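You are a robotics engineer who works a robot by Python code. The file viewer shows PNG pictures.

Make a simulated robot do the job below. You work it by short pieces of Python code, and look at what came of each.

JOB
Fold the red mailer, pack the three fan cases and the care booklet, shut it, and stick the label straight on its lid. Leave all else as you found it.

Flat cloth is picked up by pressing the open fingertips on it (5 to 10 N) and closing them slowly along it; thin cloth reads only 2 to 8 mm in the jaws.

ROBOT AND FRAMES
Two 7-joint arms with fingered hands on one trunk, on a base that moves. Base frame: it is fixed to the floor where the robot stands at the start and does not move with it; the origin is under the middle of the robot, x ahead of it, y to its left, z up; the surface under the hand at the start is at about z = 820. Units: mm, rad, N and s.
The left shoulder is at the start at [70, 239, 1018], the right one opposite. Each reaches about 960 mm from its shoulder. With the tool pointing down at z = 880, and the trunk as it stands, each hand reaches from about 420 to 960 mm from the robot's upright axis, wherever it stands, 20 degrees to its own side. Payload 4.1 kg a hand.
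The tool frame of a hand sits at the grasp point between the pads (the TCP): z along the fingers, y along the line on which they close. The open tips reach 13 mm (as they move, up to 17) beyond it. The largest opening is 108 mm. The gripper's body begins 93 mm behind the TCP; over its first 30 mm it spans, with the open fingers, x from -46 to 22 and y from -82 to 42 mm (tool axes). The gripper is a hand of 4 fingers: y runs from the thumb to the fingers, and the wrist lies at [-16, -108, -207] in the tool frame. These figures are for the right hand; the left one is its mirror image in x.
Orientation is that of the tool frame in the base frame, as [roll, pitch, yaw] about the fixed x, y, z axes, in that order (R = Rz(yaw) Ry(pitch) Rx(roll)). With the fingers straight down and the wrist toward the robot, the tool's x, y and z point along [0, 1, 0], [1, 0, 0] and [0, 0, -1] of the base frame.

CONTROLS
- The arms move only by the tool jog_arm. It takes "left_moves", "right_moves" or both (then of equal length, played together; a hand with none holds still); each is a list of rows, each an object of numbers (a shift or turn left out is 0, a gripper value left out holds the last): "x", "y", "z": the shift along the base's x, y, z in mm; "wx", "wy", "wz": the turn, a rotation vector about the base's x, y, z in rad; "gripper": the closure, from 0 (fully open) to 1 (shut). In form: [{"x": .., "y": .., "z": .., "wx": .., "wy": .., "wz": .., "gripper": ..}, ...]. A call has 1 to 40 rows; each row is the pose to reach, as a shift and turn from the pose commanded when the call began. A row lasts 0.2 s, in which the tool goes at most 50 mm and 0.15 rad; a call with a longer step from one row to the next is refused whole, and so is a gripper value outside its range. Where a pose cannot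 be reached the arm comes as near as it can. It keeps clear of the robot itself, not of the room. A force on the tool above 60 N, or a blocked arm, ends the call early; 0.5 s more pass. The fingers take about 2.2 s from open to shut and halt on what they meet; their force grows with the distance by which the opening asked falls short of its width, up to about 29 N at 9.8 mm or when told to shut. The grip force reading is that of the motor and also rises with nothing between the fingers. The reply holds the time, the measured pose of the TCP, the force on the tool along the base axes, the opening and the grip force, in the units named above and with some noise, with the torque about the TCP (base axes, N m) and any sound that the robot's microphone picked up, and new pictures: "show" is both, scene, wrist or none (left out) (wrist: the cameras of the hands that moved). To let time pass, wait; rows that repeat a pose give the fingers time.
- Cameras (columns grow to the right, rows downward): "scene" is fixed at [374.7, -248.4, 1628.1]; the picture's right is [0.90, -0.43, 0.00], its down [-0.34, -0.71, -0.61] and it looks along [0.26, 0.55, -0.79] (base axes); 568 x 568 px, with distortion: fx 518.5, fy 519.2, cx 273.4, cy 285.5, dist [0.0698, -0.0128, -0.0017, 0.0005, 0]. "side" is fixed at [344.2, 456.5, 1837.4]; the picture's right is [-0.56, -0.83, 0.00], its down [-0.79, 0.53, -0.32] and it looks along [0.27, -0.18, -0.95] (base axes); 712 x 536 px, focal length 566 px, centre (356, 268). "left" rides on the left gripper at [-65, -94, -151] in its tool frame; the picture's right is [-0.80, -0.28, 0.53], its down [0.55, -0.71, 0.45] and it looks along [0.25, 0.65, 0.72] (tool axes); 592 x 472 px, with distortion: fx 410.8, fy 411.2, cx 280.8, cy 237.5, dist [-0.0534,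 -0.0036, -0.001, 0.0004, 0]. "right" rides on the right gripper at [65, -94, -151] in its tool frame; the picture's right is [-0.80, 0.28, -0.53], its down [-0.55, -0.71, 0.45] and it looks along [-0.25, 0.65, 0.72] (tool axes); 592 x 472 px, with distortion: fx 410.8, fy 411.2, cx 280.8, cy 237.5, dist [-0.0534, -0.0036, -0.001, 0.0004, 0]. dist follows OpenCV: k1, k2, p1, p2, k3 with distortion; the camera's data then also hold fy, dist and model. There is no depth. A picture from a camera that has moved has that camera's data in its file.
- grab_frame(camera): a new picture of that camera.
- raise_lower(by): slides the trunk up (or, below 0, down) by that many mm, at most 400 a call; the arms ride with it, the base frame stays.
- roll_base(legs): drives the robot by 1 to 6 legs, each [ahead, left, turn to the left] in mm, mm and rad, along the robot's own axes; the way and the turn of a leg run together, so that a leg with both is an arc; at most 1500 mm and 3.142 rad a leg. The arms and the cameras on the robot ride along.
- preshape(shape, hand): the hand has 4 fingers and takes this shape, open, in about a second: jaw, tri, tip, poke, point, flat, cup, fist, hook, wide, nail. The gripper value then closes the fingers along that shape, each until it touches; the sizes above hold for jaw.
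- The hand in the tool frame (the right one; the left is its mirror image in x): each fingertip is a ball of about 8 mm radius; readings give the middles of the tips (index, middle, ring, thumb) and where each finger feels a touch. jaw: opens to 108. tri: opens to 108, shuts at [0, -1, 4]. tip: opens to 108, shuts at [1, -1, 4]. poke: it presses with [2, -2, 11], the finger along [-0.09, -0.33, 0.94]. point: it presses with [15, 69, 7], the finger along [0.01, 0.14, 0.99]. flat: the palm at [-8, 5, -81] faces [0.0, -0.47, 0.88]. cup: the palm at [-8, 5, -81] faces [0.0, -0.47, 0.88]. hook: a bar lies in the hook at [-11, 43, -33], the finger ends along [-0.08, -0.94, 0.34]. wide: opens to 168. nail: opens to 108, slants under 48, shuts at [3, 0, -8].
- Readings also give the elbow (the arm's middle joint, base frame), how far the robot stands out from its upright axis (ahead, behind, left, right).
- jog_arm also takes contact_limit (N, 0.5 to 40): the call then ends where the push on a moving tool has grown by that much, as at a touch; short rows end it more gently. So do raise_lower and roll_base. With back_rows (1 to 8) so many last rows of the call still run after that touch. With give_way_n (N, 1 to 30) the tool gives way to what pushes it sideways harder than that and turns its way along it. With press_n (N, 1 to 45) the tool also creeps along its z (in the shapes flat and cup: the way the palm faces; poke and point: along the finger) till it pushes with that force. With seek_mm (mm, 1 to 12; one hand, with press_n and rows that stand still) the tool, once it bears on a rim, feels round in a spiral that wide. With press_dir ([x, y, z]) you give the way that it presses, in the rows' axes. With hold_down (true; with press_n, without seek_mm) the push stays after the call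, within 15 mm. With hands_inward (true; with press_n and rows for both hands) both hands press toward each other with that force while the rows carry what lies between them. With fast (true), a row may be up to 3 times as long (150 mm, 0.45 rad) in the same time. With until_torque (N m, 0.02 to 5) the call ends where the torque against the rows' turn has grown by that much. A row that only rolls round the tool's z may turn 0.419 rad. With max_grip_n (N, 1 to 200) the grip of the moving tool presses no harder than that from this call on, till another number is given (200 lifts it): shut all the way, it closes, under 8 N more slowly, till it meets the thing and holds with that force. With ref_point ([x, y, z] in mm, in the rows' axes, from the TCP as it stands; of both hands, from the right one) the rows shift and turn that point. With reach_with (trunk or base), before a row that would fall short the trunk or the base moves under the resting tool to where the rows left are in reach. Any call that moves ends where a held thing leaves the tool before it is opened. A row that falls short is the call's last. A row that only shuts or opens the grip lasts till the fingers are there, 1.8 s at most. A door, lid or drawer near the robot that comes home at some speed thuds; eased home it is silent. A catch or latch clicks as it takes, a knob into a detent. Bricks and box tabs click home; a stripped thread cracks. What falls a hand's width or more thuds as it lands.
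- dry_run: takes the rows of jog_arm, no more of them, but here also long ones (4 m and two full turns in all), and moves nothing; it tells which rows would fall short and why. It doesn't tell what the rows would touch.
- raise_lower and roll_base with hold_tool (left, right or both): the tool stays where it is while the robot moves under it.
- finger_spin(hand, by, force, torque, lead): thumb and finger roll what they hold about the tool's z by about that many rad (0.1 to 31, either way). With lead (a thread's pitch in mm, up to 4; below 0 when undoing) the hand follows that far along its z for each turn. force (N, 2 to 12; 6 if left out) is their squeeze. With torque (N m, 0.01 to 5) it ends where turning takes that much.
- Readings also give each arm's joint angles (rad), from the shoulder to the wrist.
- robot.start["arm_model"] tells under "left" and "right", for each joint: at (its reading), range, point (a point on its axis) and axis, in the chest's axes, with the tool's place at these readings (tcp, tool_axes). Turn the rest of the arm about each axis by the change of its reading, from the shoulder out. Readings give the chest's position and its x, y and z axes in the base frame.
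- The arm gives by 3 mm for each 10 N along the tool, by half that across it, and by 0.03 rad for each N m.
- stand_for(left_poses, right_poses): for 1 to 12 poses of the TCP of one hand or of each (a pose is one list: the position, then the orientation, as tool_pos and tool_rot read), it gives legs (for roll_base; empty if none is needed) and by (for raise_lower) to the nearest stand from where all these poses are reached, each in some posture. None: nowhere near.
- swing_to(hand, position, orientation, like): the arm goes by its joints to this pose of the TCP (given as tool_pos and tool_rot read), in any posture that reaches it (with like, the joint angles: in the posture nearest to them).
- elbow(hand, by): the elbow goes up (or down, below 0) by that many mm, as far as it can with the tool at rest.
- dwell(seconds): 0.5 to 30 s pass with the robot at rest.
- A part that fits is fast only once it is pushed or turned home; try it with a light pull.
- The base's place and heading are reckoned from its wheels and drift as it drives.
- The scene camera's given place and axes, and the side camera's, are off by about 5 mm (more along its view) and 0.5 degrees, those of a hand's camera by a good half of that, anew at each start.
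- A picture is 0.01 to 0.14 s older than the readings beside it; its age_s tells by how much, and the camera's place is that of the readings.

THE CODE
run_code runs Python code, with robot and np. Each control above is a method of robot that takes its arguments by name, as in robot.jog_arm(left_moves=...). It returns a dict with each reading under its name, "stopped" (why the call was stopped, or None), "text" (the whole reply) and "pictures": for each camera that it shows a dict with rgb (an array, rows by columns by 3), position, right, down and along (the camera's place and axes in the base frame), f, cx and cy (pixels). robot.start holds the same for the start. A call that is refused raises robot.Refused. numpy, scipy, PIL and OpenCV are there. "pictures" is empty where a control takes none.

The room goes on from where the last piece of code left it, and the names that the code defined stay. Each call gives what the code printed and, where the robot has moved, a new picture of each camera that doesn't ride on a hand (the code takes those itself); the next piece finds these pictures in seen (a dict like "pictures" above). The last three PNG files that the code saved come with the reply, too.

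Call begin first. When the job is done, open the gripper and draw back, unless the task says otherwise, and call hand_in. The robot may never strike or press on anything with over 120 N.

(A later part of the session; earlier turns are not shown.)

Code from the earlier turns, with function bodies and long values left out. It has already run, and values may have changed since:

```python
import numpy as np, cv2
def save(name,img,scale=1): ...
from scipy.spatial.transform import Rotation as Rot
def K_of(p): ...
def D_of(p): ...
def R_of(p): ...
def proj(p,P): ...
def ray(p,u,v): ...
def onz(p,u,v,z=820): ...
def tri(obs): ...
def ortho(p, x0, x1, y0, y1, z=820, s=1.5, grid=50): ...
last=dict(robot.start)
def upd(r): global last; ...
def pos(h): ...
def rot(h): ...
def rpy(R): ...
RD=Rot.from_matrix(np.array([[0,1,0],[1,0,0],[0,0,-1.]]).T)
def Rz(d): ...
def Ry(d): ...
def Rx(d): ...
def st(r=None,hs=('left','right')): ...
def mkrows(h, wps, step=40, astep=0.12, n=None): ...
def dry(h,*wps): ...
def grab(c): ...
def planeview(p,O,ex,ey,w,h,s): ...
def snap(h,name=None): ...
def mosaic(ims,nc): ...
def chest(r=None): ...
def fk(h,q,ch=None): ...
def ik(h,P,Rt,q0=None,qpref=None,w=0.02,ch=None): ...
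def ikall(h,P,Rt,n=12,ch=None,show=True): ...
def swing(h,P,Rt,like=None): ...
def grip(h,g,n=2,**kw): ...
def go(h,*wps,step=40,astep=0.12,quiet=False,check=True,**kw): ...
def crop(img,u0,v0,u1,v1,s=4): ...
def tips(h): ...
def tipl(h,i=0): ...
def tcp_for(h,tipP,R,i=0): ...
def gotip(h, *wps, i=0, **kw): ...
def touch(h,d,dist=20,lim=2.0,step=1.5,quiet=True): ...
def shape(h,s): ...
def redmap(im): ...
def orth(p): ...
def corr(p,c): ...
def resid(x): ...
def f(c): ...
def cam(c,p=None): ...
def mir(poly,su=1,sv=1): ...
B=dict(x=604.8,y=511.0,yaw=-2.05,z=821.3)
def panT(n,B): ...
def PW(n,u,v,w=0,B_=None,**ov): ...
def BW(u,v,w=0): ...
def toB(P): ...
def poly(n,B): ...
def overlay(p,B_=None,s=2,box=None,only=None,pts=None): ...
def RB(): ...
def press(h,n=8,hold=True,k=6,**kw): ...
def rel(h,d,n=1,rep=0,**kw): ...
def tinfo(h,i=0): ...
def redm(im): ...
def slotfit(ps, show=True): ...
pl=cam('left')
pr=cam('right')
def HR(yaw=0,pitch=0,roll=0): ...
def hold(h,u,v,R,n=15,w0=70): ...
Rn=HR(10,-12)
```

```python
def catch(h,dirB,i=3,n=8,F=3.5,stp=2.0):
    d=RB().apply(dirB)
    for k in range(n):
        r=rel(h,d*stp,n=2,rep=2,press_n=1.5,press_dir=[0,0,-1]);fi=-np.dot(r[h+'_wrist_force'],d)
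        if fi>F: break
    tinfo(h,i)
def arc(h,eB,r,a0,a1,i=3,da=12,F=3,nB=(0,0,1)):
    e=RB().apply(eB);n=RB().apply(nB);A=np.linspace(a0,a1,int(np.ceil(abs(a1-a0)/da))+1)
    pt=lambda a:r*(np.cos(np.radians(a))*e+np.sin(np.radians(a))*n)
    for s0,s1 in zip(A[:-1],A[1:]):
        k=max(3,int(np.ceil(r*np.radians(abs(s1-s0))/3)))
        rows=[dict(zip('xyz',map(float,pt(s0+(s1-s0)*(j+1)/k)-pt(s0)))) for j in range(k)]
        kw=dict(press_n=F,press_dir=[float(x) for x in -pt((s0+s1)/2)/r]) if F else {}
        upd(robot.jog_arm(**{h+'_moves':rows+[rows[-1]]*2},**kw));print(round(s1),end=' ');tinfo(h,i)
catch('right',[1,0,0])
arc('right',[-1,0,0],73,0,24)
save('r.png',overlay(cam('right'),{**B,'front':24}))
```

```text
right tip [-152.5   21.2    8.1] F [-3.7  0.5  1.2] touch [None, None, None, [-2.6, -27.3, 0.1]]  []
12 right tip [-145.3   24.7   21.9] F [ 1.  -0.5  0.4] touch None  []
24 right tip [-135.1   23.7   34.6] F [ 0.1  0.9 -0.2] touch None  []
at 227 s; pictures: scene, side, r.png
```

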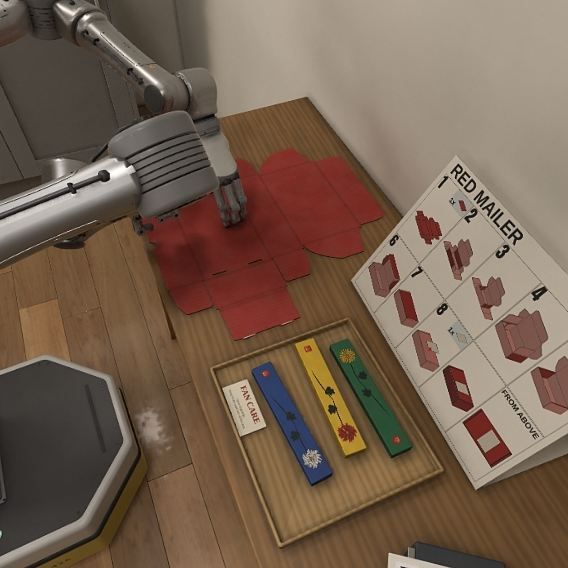

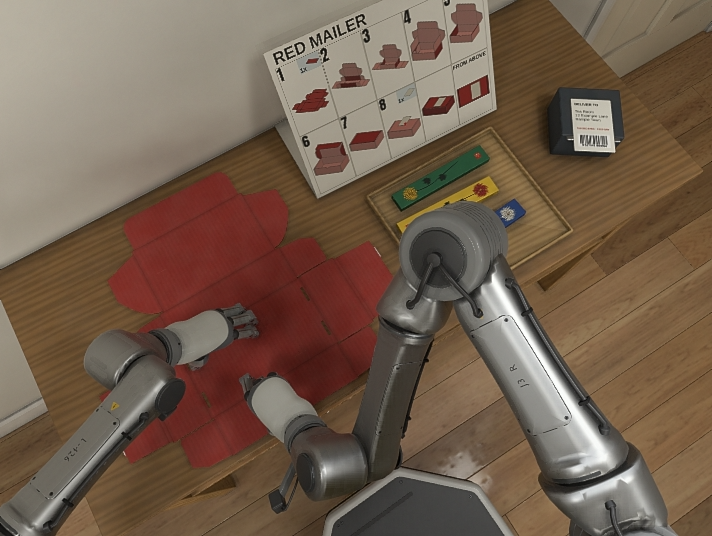

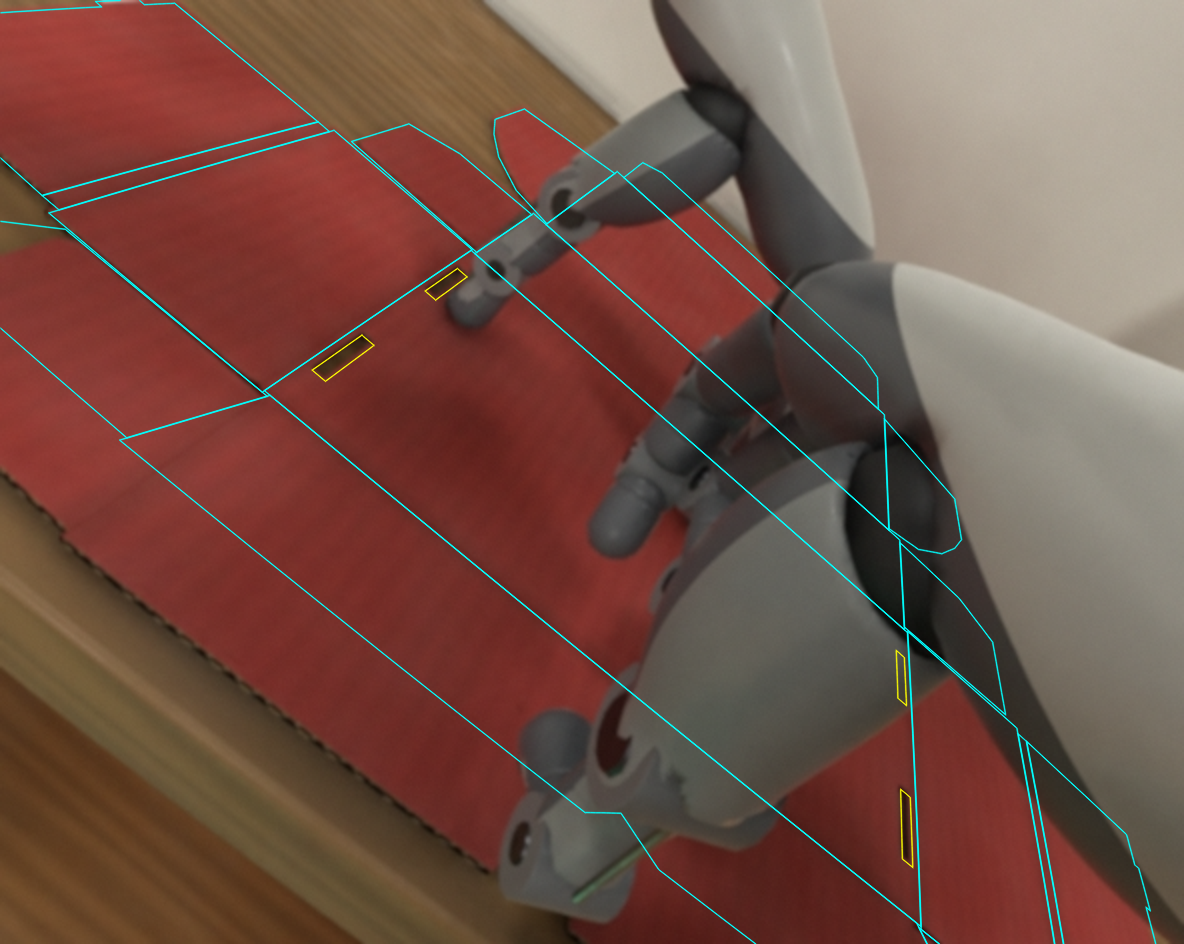

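```python
gotip('right',(BW(-135,0,90),Rn),(BW(-100,-220,130),HR(30,0)),i=3)
rel('left',[0,0,70],n=4)
r=upd(robot.raise_lower(by=100,hold_tool='both'));st(r)
shape('left','flat');print(last['left_fingertips'])
RF=HR(-70,5)
gotip('left',(BW(20,0,80),RF),(BW(20,0,20),RF),i=1)
touch('left',[0,0,-1],15,lim=3);tinfo('left',1)
press('left',7,hold=False);tinfo('left',1);print(toB(tips('left')).round(1))
rel('left',RB().apply([-40,0,0]),n=12,rep=2,press_n=7,press_dir=[0,0,-1]);tinfo('left',1)
B0=dict(B);B['x']-=38
pl=cam('left');pr=cam('right');slotfit([pl,pr])
save('l.png',overlay(pl));save('r.png',overlay(pr))
```

```text
t 229.6 stopped: None sound: []
  right [522.  302.8 942. ] [180.   0. 118.] F [-1.0, 0.5, 0.5] gap 43.3 gf 0.1
t 233.7 stopped: None sound: []
  left [627.  553.6 895.7] [179.9   0.    3. ] F [-0.4, -0.1, 0.2] gap 97.5 gf 0.0
  right [524.6 303.2 941.8] [180.   0. 118.] F [0.4, -0.3, -0.2] gap 43.3 gf 0.1
[[-12.2, 103.6, -27.5], [11.3, 113.6, -20.5], [35.1, 105.5, -27.2], [-14.5, 52.8, -29.8]]
t 236.9 stopped: None sound: []
  left [578.3 610.6 828.9] [-174.8   -0.1   18. ] F [0.2, -0.1, -0.2] gap 103.8 gf 0.2
left tip [20.9 -1.   8.8] F [ 0.6 -0.3  1.6] touch [None, [10.5, 115.2, -14.9], None, None] stopped in row 10 (left hand): the force on the tool changed by as much as was asked; the commanded pose now lies on the row's line, as far along as the tool got []
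left tip [22.4 -1.4  6.4] F [-0.   3.2  6.3] touch [None, [10.5, 116.1, -16.6], None, None]  []
[[ -4.3   1.2  12.9]
 [ 22.4  -1.4   6.4]
 [ 40.7  15.7  12.7]
 [-23.9  47.9  18.6]]
left tip [-16.2  -0.7   6.4] F [2.3 0.9 8.9] touch [None, [10.9, 114.4, -16.2], None, None]  []
fit [593.15 506.55  -2.34] 2785
at 245 s; pictures: scene, side, l.png, r.png
```

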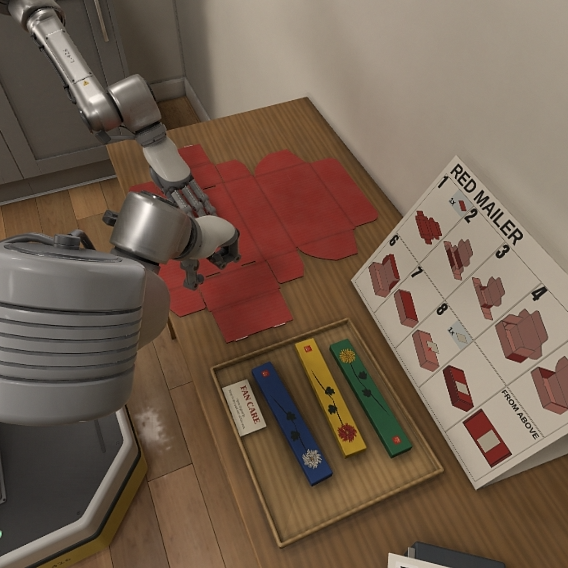

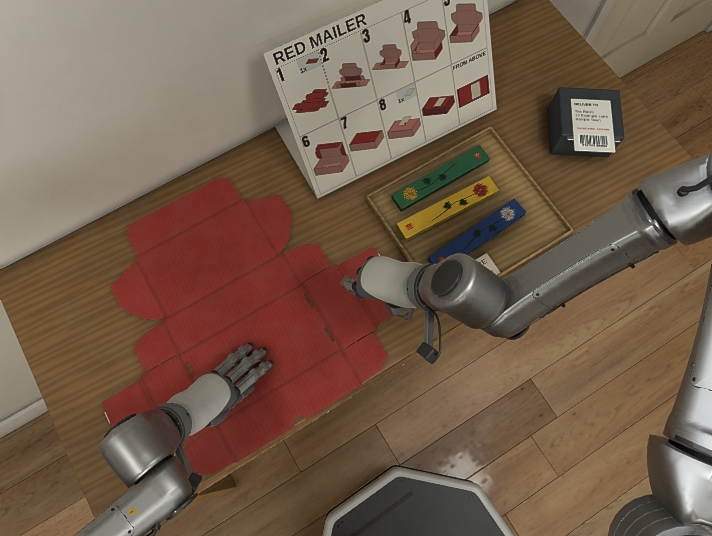

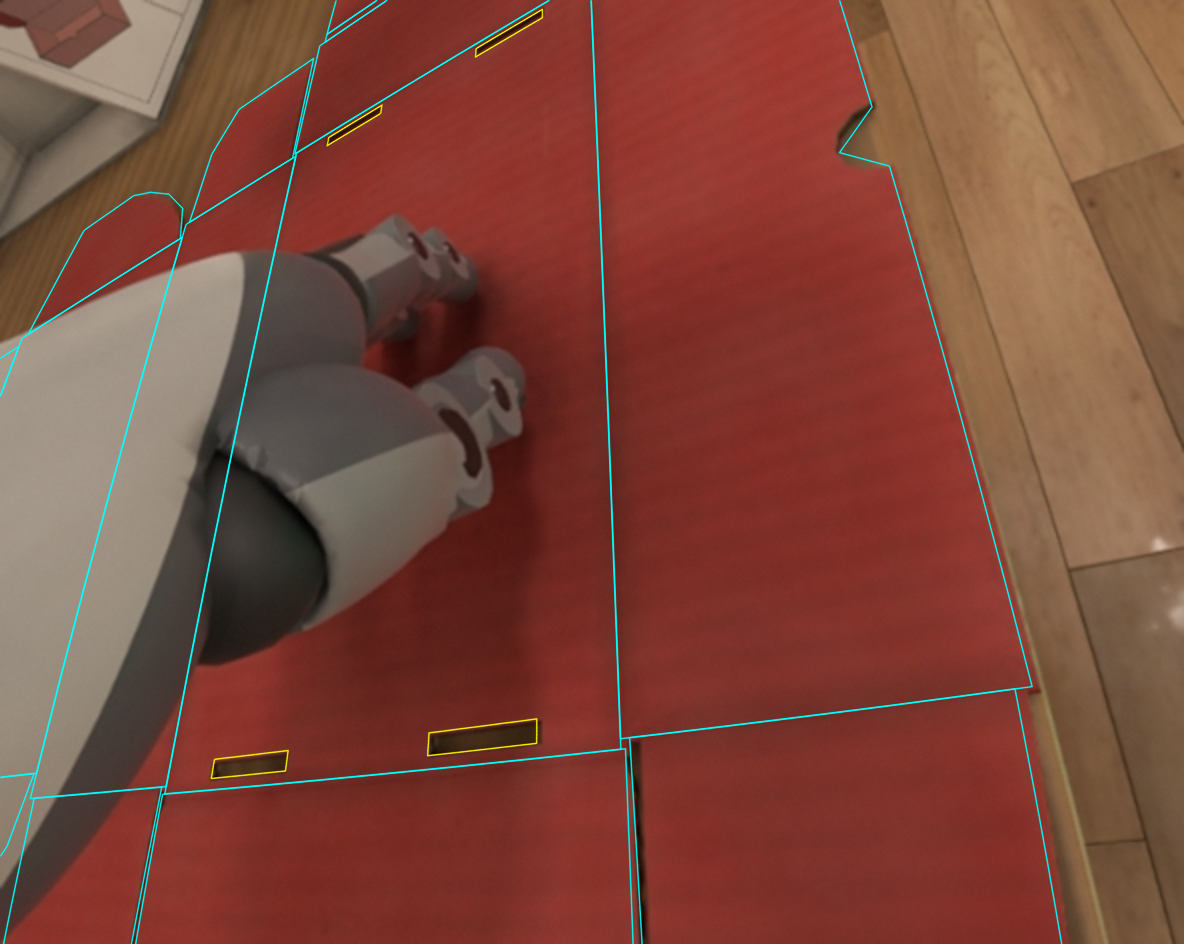

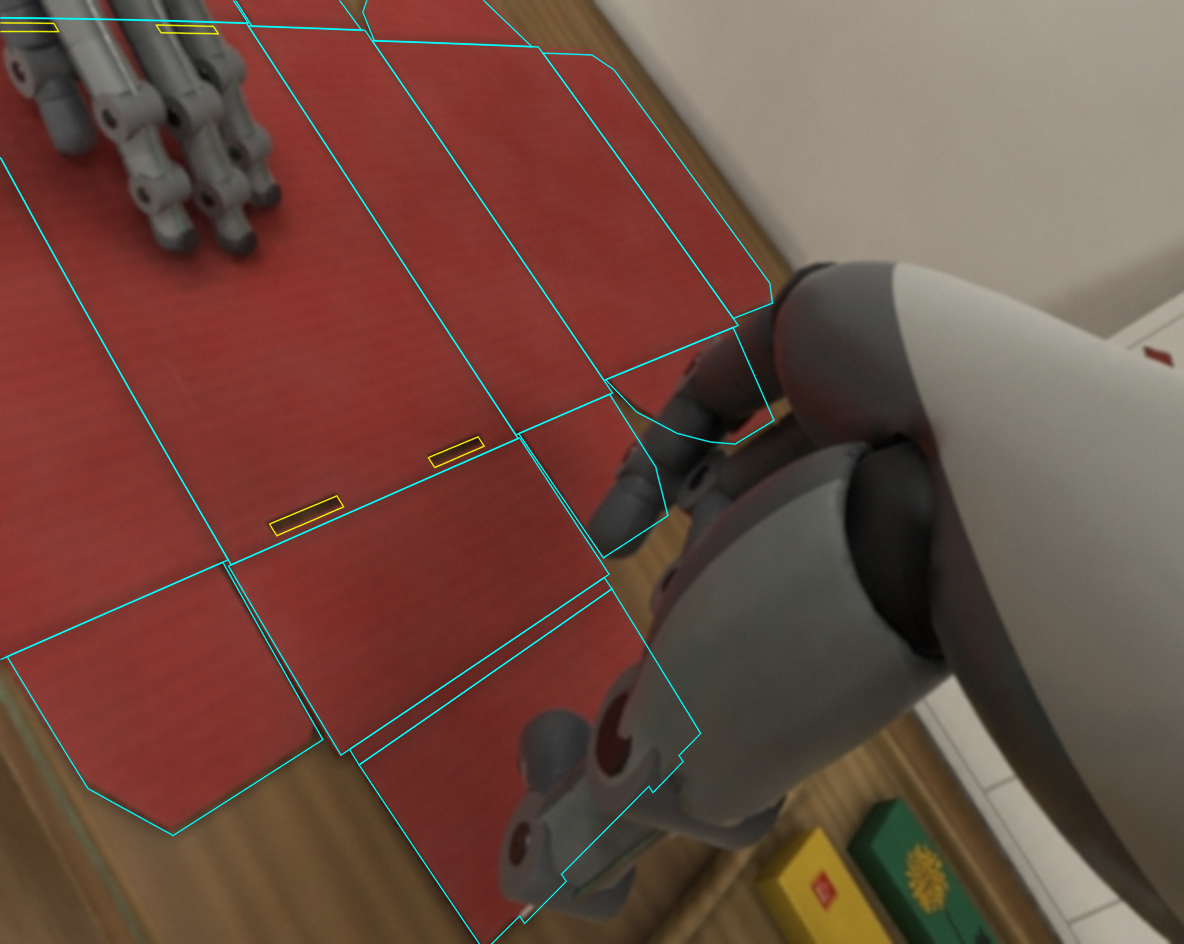

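```python
def go2(wl,wr,step=40,astep=0.12,check=True,quiet=False,**kw):
    # same number of waypoints for both hands; segments are synchronised
    RL_,RR_=[],[]
    cur={h:(pos(h),rot(h)) for h in('left','right')};p0={h:cur[h] for h in cur};out={'left':[],'right':[]}
    for a,b in zip(wl,wr):
        tg={}
        k=1
        for h,w in(('left',a),('right',b)):
            q=cur[h][0] if w[0] is None else np.array(w[0],float);Q=cur[h][1] if(len(w)<2 or w[1] is None) else w[1]
            dv=(Q*cur[h][1].inv()).as_rotvec();tg[h]=(q,Q,dv,w[2] if len(w)>2 else None)
            k=max(k,int(np.ceil(np.linalg.norm(q-cur[h][0])/step)),int(np.ceil(np.linalg.norm(dv)/astep)))
        for h in tg:
            q,Q,dv,g=tg[h];p,R=cur[h]
            for i in range(1,k+1):
                d=p+(q-p)*i/k-p0[h][0];wv=(Rot.from_rotvec(dv*i/k)*R*p0[h][1].inv()).as_rotvec()
                row=dict(zip(['x','y','z','wx','wy','wz'],map(float,np.r_[d,wv])))
                if g is not None: row['gripper']=float(g)
                out[h].append(row)
            cur[h]=(q,Q)
    assert len(out['left'])<=40,len(out['left'])
    if check:
        d=robot.dry_run(left_moves=out['left'],right_moves=out['right'])
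        if 'would fall short' in d['text']: raise RuntimeError(d['text'])
    r=upd(robot.jog_arm(left_moves=out['left'],right_moves=out['right'],**kw))
    if not quiet: st(r)
    return r
def TP(h,P,R,i=0): return (tcp_for(h,P,R,i),R)
rel('left',[0,0,70],n=4)
shape('left','poke');shape('right','poke')
RLp,RRp=HR(-10,0),HR(10,0)
go2([TP('left',BW(85,240,80),RLp),TP('left',BW(85,240,18),RLp)],[TP('right',BW(85,-240,80),RRp),TP('right',BW(85,-240,18),RRp)])
for h in('left','right'):
    touch(h,[0,0,-1],15,lim=2,step=1);tinfo(h)
d=RB().apply([-38,0,0.0]);rows=[dict(zip('xyz',map(float,d*(k+1)/14))) for k in range(14)]
r=upd(robot.jog_arm(left_moves=rows,right_moves=rows));tinfo('left');tinfo('right')
B['x']-=26
pl=cam('left');pr=cam('right');slotfit([pl,pr,cam('side')])
save('l.png',overlay(pl));save('r.png',overlay(pr))
```

```text
t 253.5 stopped: None sound: []
  left [689.3 743.8 842.8] [179.8   0.2  77.5] F [-0.4, 0.7, -0.2] gap 0.0 gf 0.0
  right [668.9 260.5 842.7] [179.8   0.1  97.7] F [0.0, -0.2, 0.1] gap 0.0 gf 0.0
left tip [ 84.2 237.6   8.5] F [-0.2  0.5  0.1] touch [[-5.5, 2.8, 11.7], None, None, None] stopped in row 13 (left hand): the force on the tool changed by as much as was asked; the commanded pose now lies on the row's line, as far along as the tool got []
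right tip [  83.1 -240.2    6.8] F [-0.1 -0.2  0.4] touch None stopped in row 14 (right hand): the force on the tool changed by as much as was asked; the commanded pose now lies on the row's line, as far along as the tool got []
left tip [ 46.7 237.9   8. ] F [ 1.  -0.4  0.7] touch [[-4.0, -0.3, 9.2], None, None, None]  []
right tip [  48.5 -238.5    8.1] F [ 1.7 -0.   1.5] touch [[4.4, -0.2, 10.5], None, None, None]  []
fit [575.25 508.45  -2.89] 1337
at 263 s; pictures: scene, side, l.png, r.png
```

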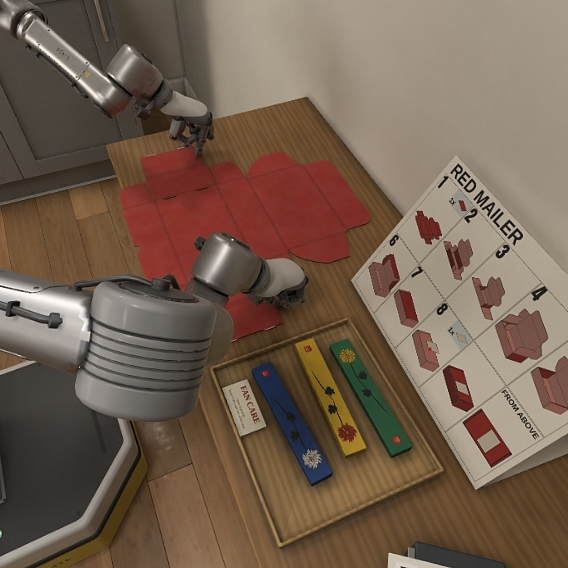

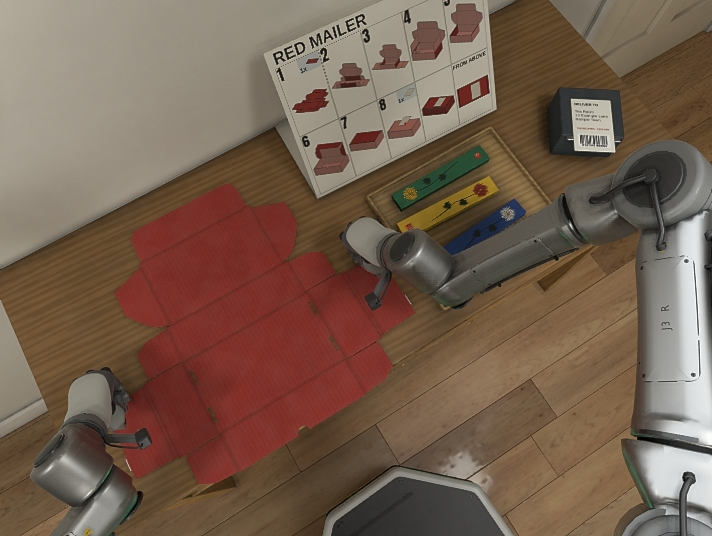

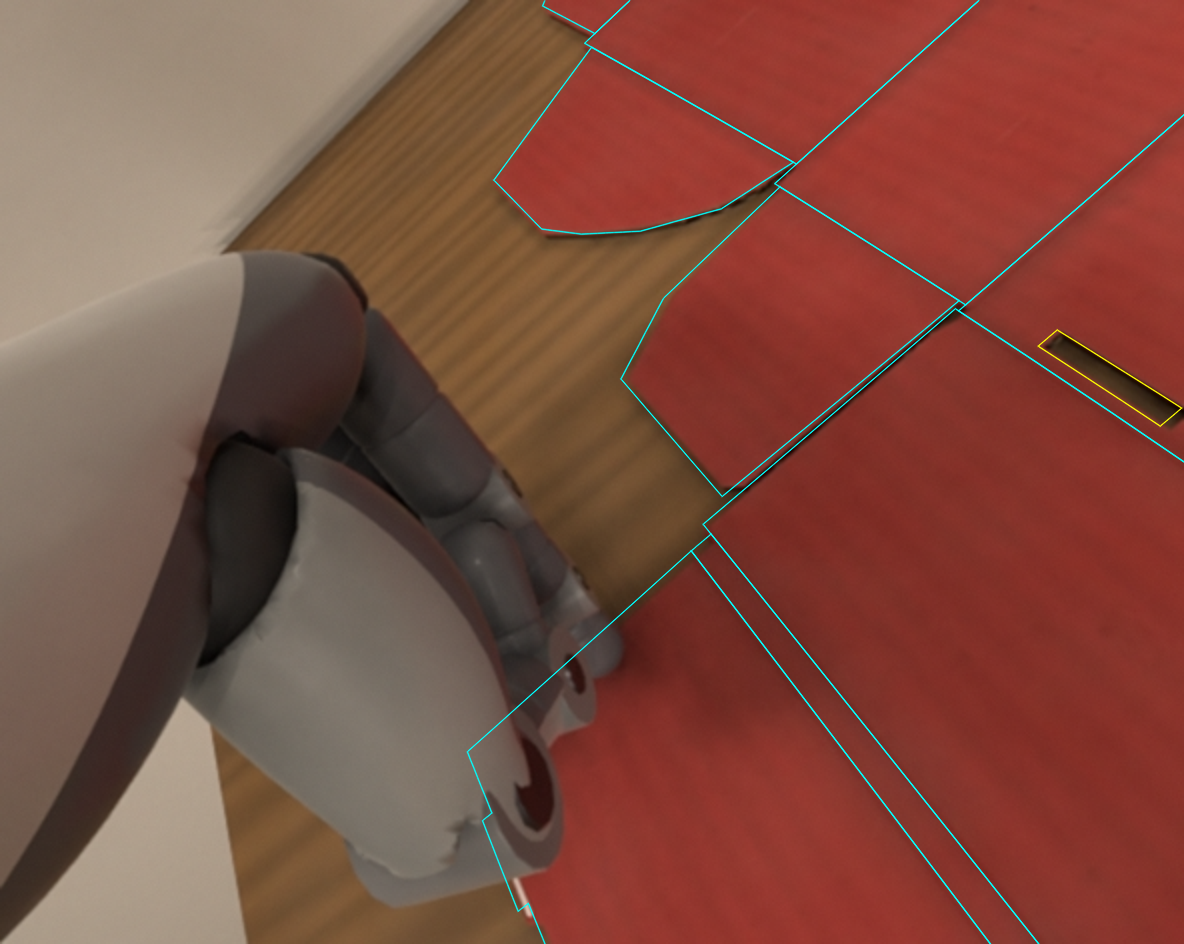

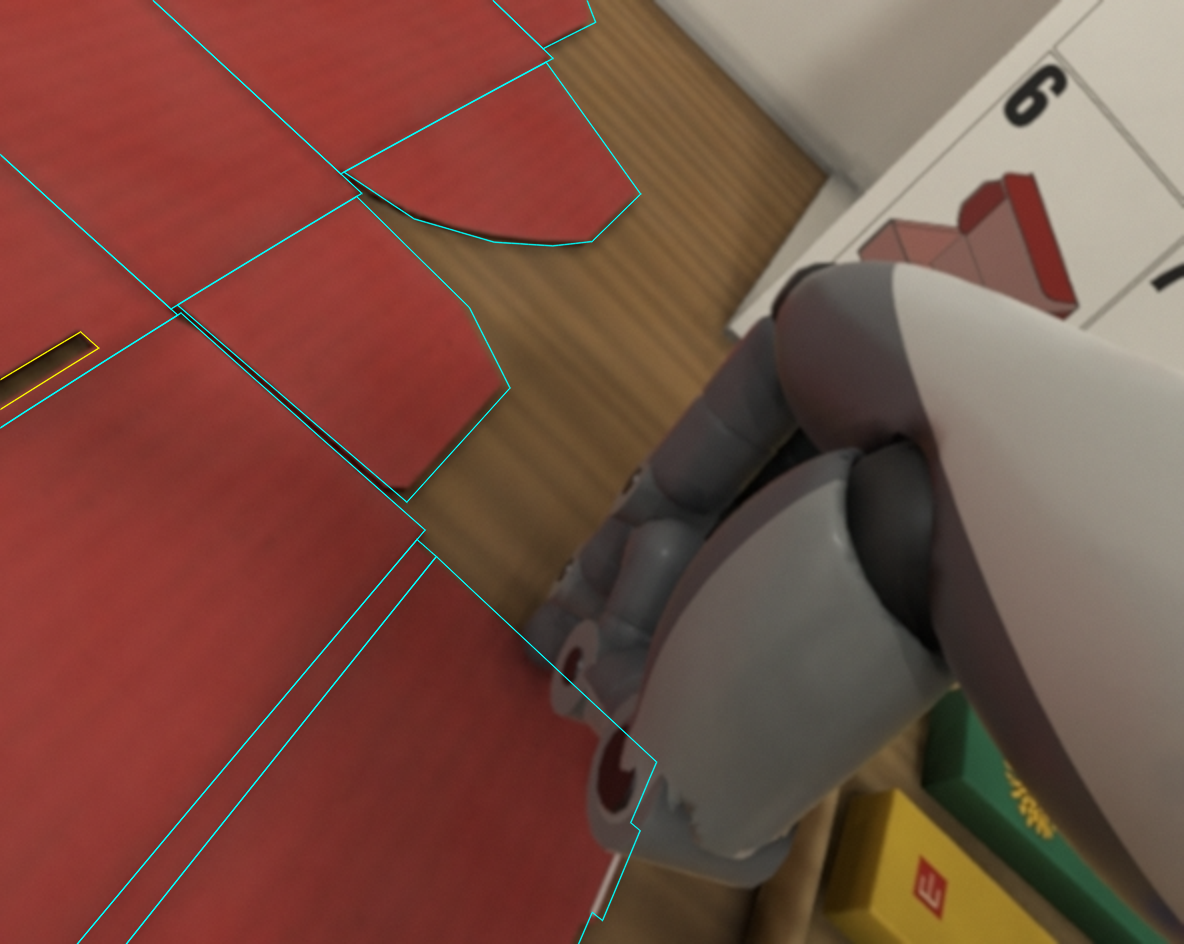

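```python
go2([(pos('left')+[0,0,70],None)],[(pos('right')+[0,0,70],None)],quiet=True)
shape('left','jaw');grip('left',0.05);shape('right','nail');grip('right',0.58);upd(robot.dwell(seconds=0.5))
hold('left',25,55,HR(-88))
pl=cam('left');slotfit([pl,cam('side')])
Rn=HR(0,-32)
gotip('right',(BW(-120,-150,90),HR(0,-15)),(BW(-170,-60,50),Rn),(BW(-170,-60,-13),Rn),i=3,step=25)
print(toB(tips('right')).round(1),last['right_joint angles'])
save('r.png',overlay(cam('right')));save('l.png',overlay(cam('left')))
```

```text
hold left [[19.0, -7.0, 12.0], [36.0, -4.0, 11.0], [54.0, -7.0, 15.0], [30.0, 113.0, 10.0]] [-2.3, 3.5, 15.2]
fit [572.7  506.91  -2.43] 2089
t 282.6 stopped: None sound: []
  right [432.7 456.3 816.7] [148.    0.1  87.6] F [0.1, -0.4, 0.2] gap 44.9 gf 0.1
[[-116.3  -55.2   17.7]
 [-167.7  -65.8   36.6]
 [-175.8  -83.2   42.1]
 [-169.1  -58.7  -13.7]] [0.497, 0.506, -1.655, 2.093, -0.754, -1.791, 1.712]
at 283 s; pictures: scene, side, r.png, l.png
```

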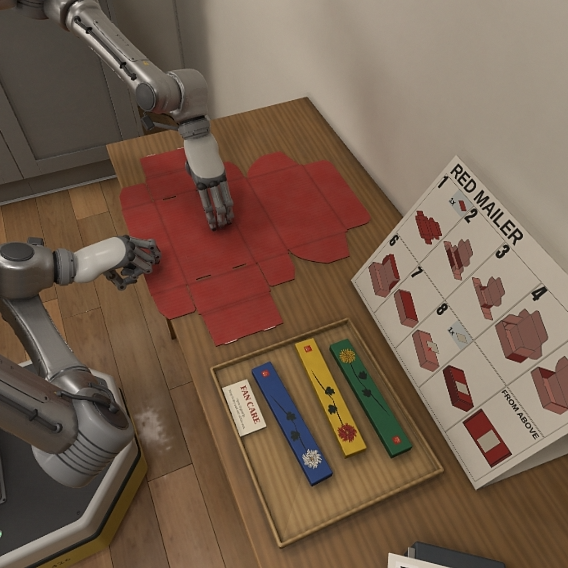

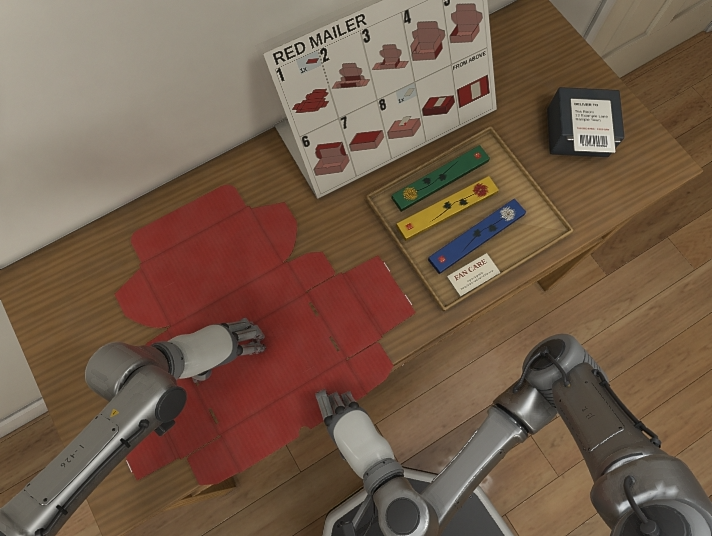

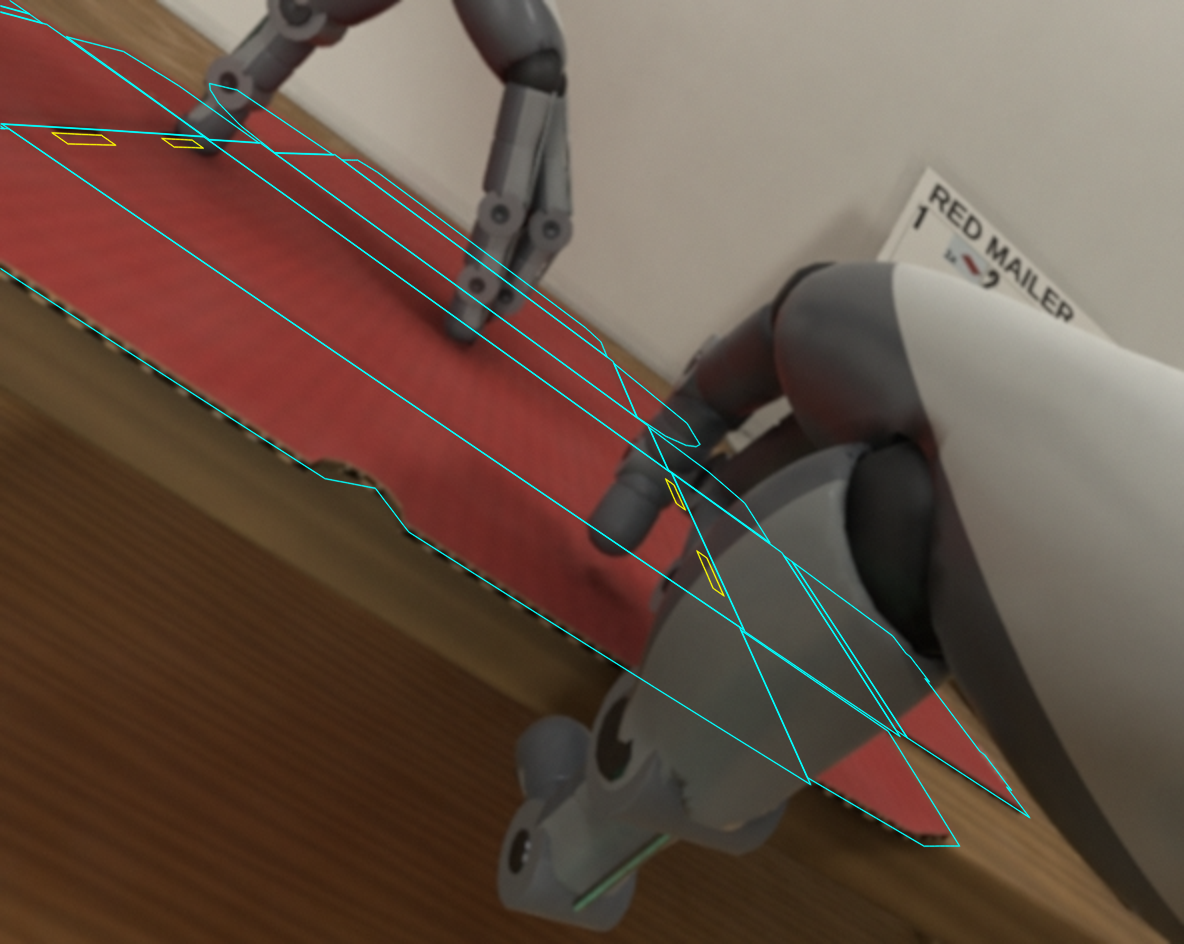

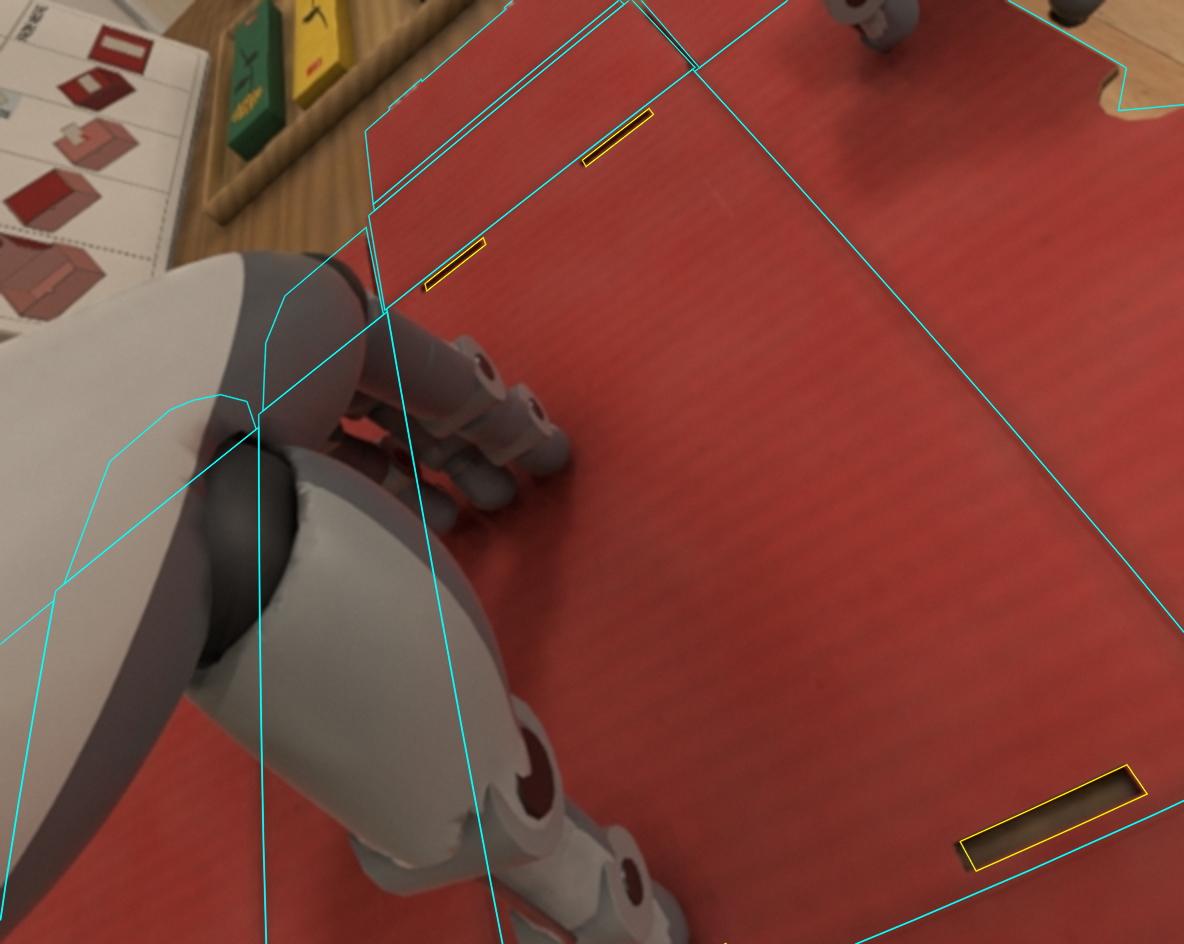

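```python
def sweep(h,n,uv,a0,a1,R,i=3,off=9.5,da=5,extra={},uv1=None,R1=None,**kw):
    A=np.linspace(a0,a1,int(np.ceil(abs(a1-a0)/da))+1);uv=np.array(uv,float);uv1=uv if uv1 is None else np.array(uv1,float)
    dv=np.zeros(3) if R1 is None else (R1*R.inv()).as_rotvec()
    wps=[(PW(n,*(uv+(uv1-uv)*t),-off,**{n:a},**extra),Rot.from_rotvec(dv*t)*R) for a,t in zip(A,np.linspace(0,1,len(A)))]
    wps+=[wps[-1]]*2
    r=gotip(h,*wps,i=i,quiet=True,**kw);print(a1,end=' ');tinfo(h,i);return r
gotip('right',(BW(-142,-60,-13),Rn),i=3,step=6,contact_limit=4);tinfo('right',3)
sweep('right','front',(-142,-60),0,15,Rn,uv1=(-139,-60))
sweep('right','front',(-139,-60),15,30,Rn,uv1=(-135,-60))
sweep('right','front',(-135,-60),30,50,Rn)
save('r.png',overlay(cam('right'),{**B,'front':50}));save('l.png',overlay(cam('left'),{**B,'front':50}))
```

```text
t 284.1 stopped: None sound: []
  right [459.3 452.6 816.6] [148.1   0.1  87.6] F [0.6, 0.0, -0.2] gap 44.9 gf 0.1
right tip [-142.3  -61.2  -13.7] F [ 0.6  0.  -0.2] touch None  []
15 right tip [-140.4  -60.8    9.8] F [-1.7 -0.3 -3.4] touch [None, None, None, [-1.3, -26.5, -13.3]]  []
30 right tip [-129.4  -59.4   22.1] F [-4.5  0.1 -3.2] touch [None, None, None, [-1.7, -26.2, -13.4]]  []
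50 right tip [-121.2  -59.8   43.2] F [-5.8 -0.5 -2.5] touch [None, None, None, [-2.5, -27.3, -11.6]]  []
at 289 s; pictures: scene, side, r.png, l.png
```

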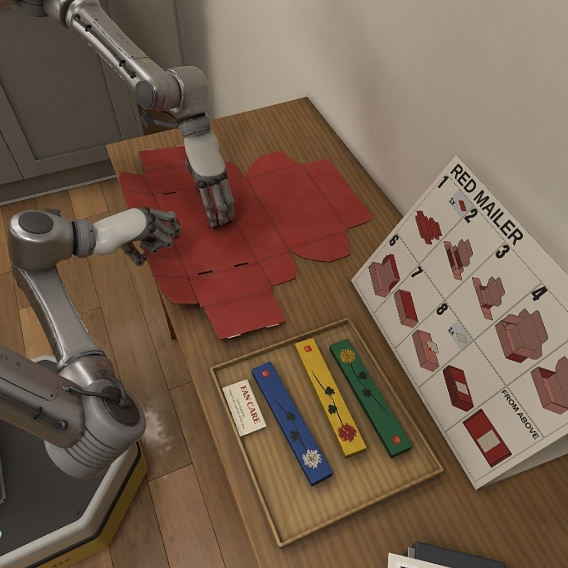

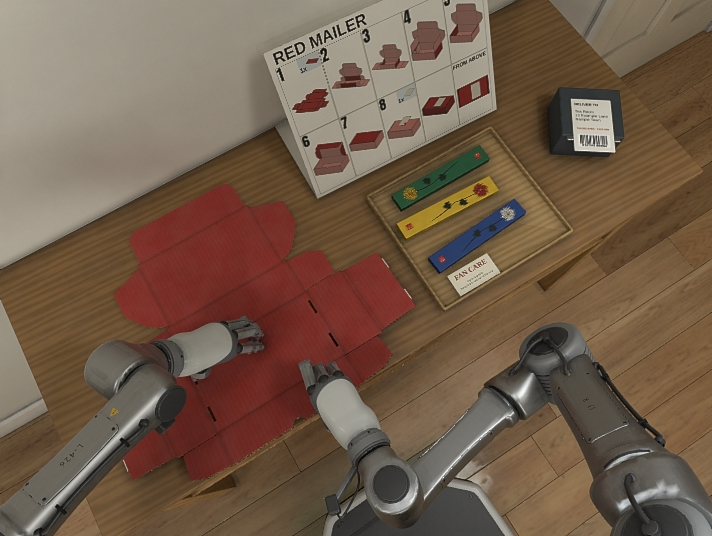

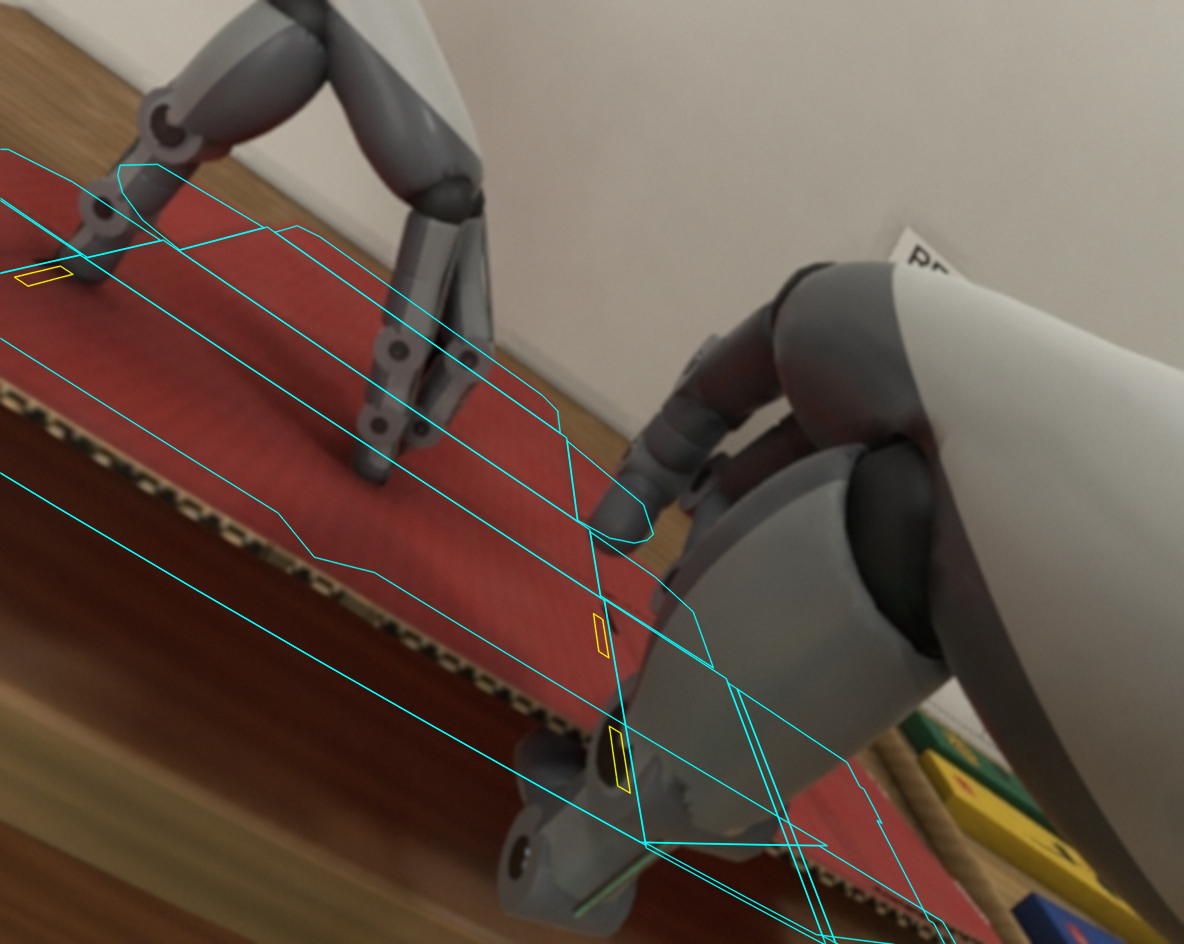

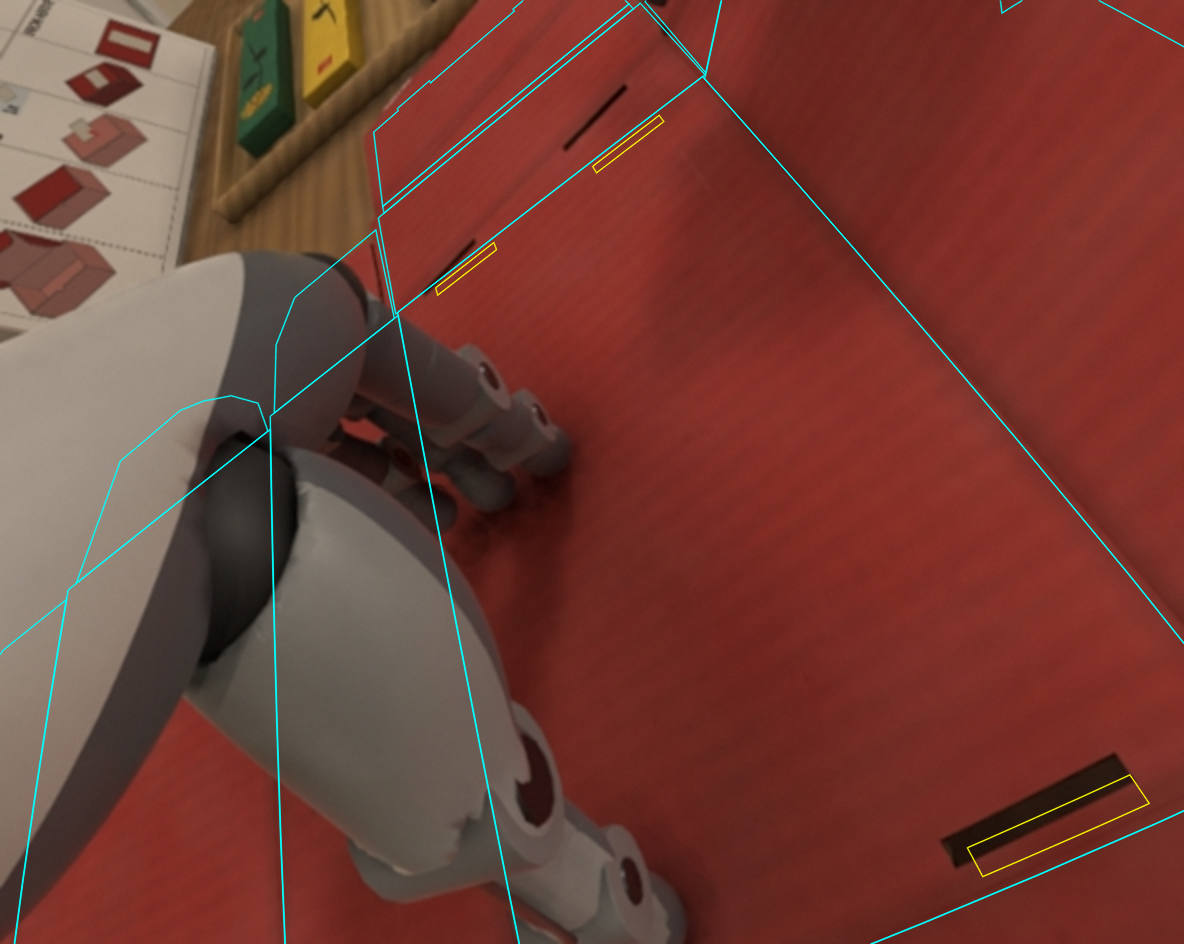

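```python
sweep('right','front',(-135,-60),50,20,Rn,uv1=(-139,-60))
gotip('right',(BW(-175,-60,5),Rn),i=3,step=8,quiet=True)
rel('left',[0,0,40],n=4)
pl=cam('left');pr=cam('right');slotfit([pl,cam('side')])
save('r.png',overlay(pr,{**B,'front':15}));save('l.png',overlay(pl,{**B,'front':15}))
```

```text
20 right tip [-137.1  -60.3   13.3] F [ 0.5  0.7 -3. ] touch [None, None, None, [-2.0, -26.9, -13.9]]  []
fit [573.58 505.57  -2.22] 2068
at 295 s; pictures: scene, side, r.png, l.png
```

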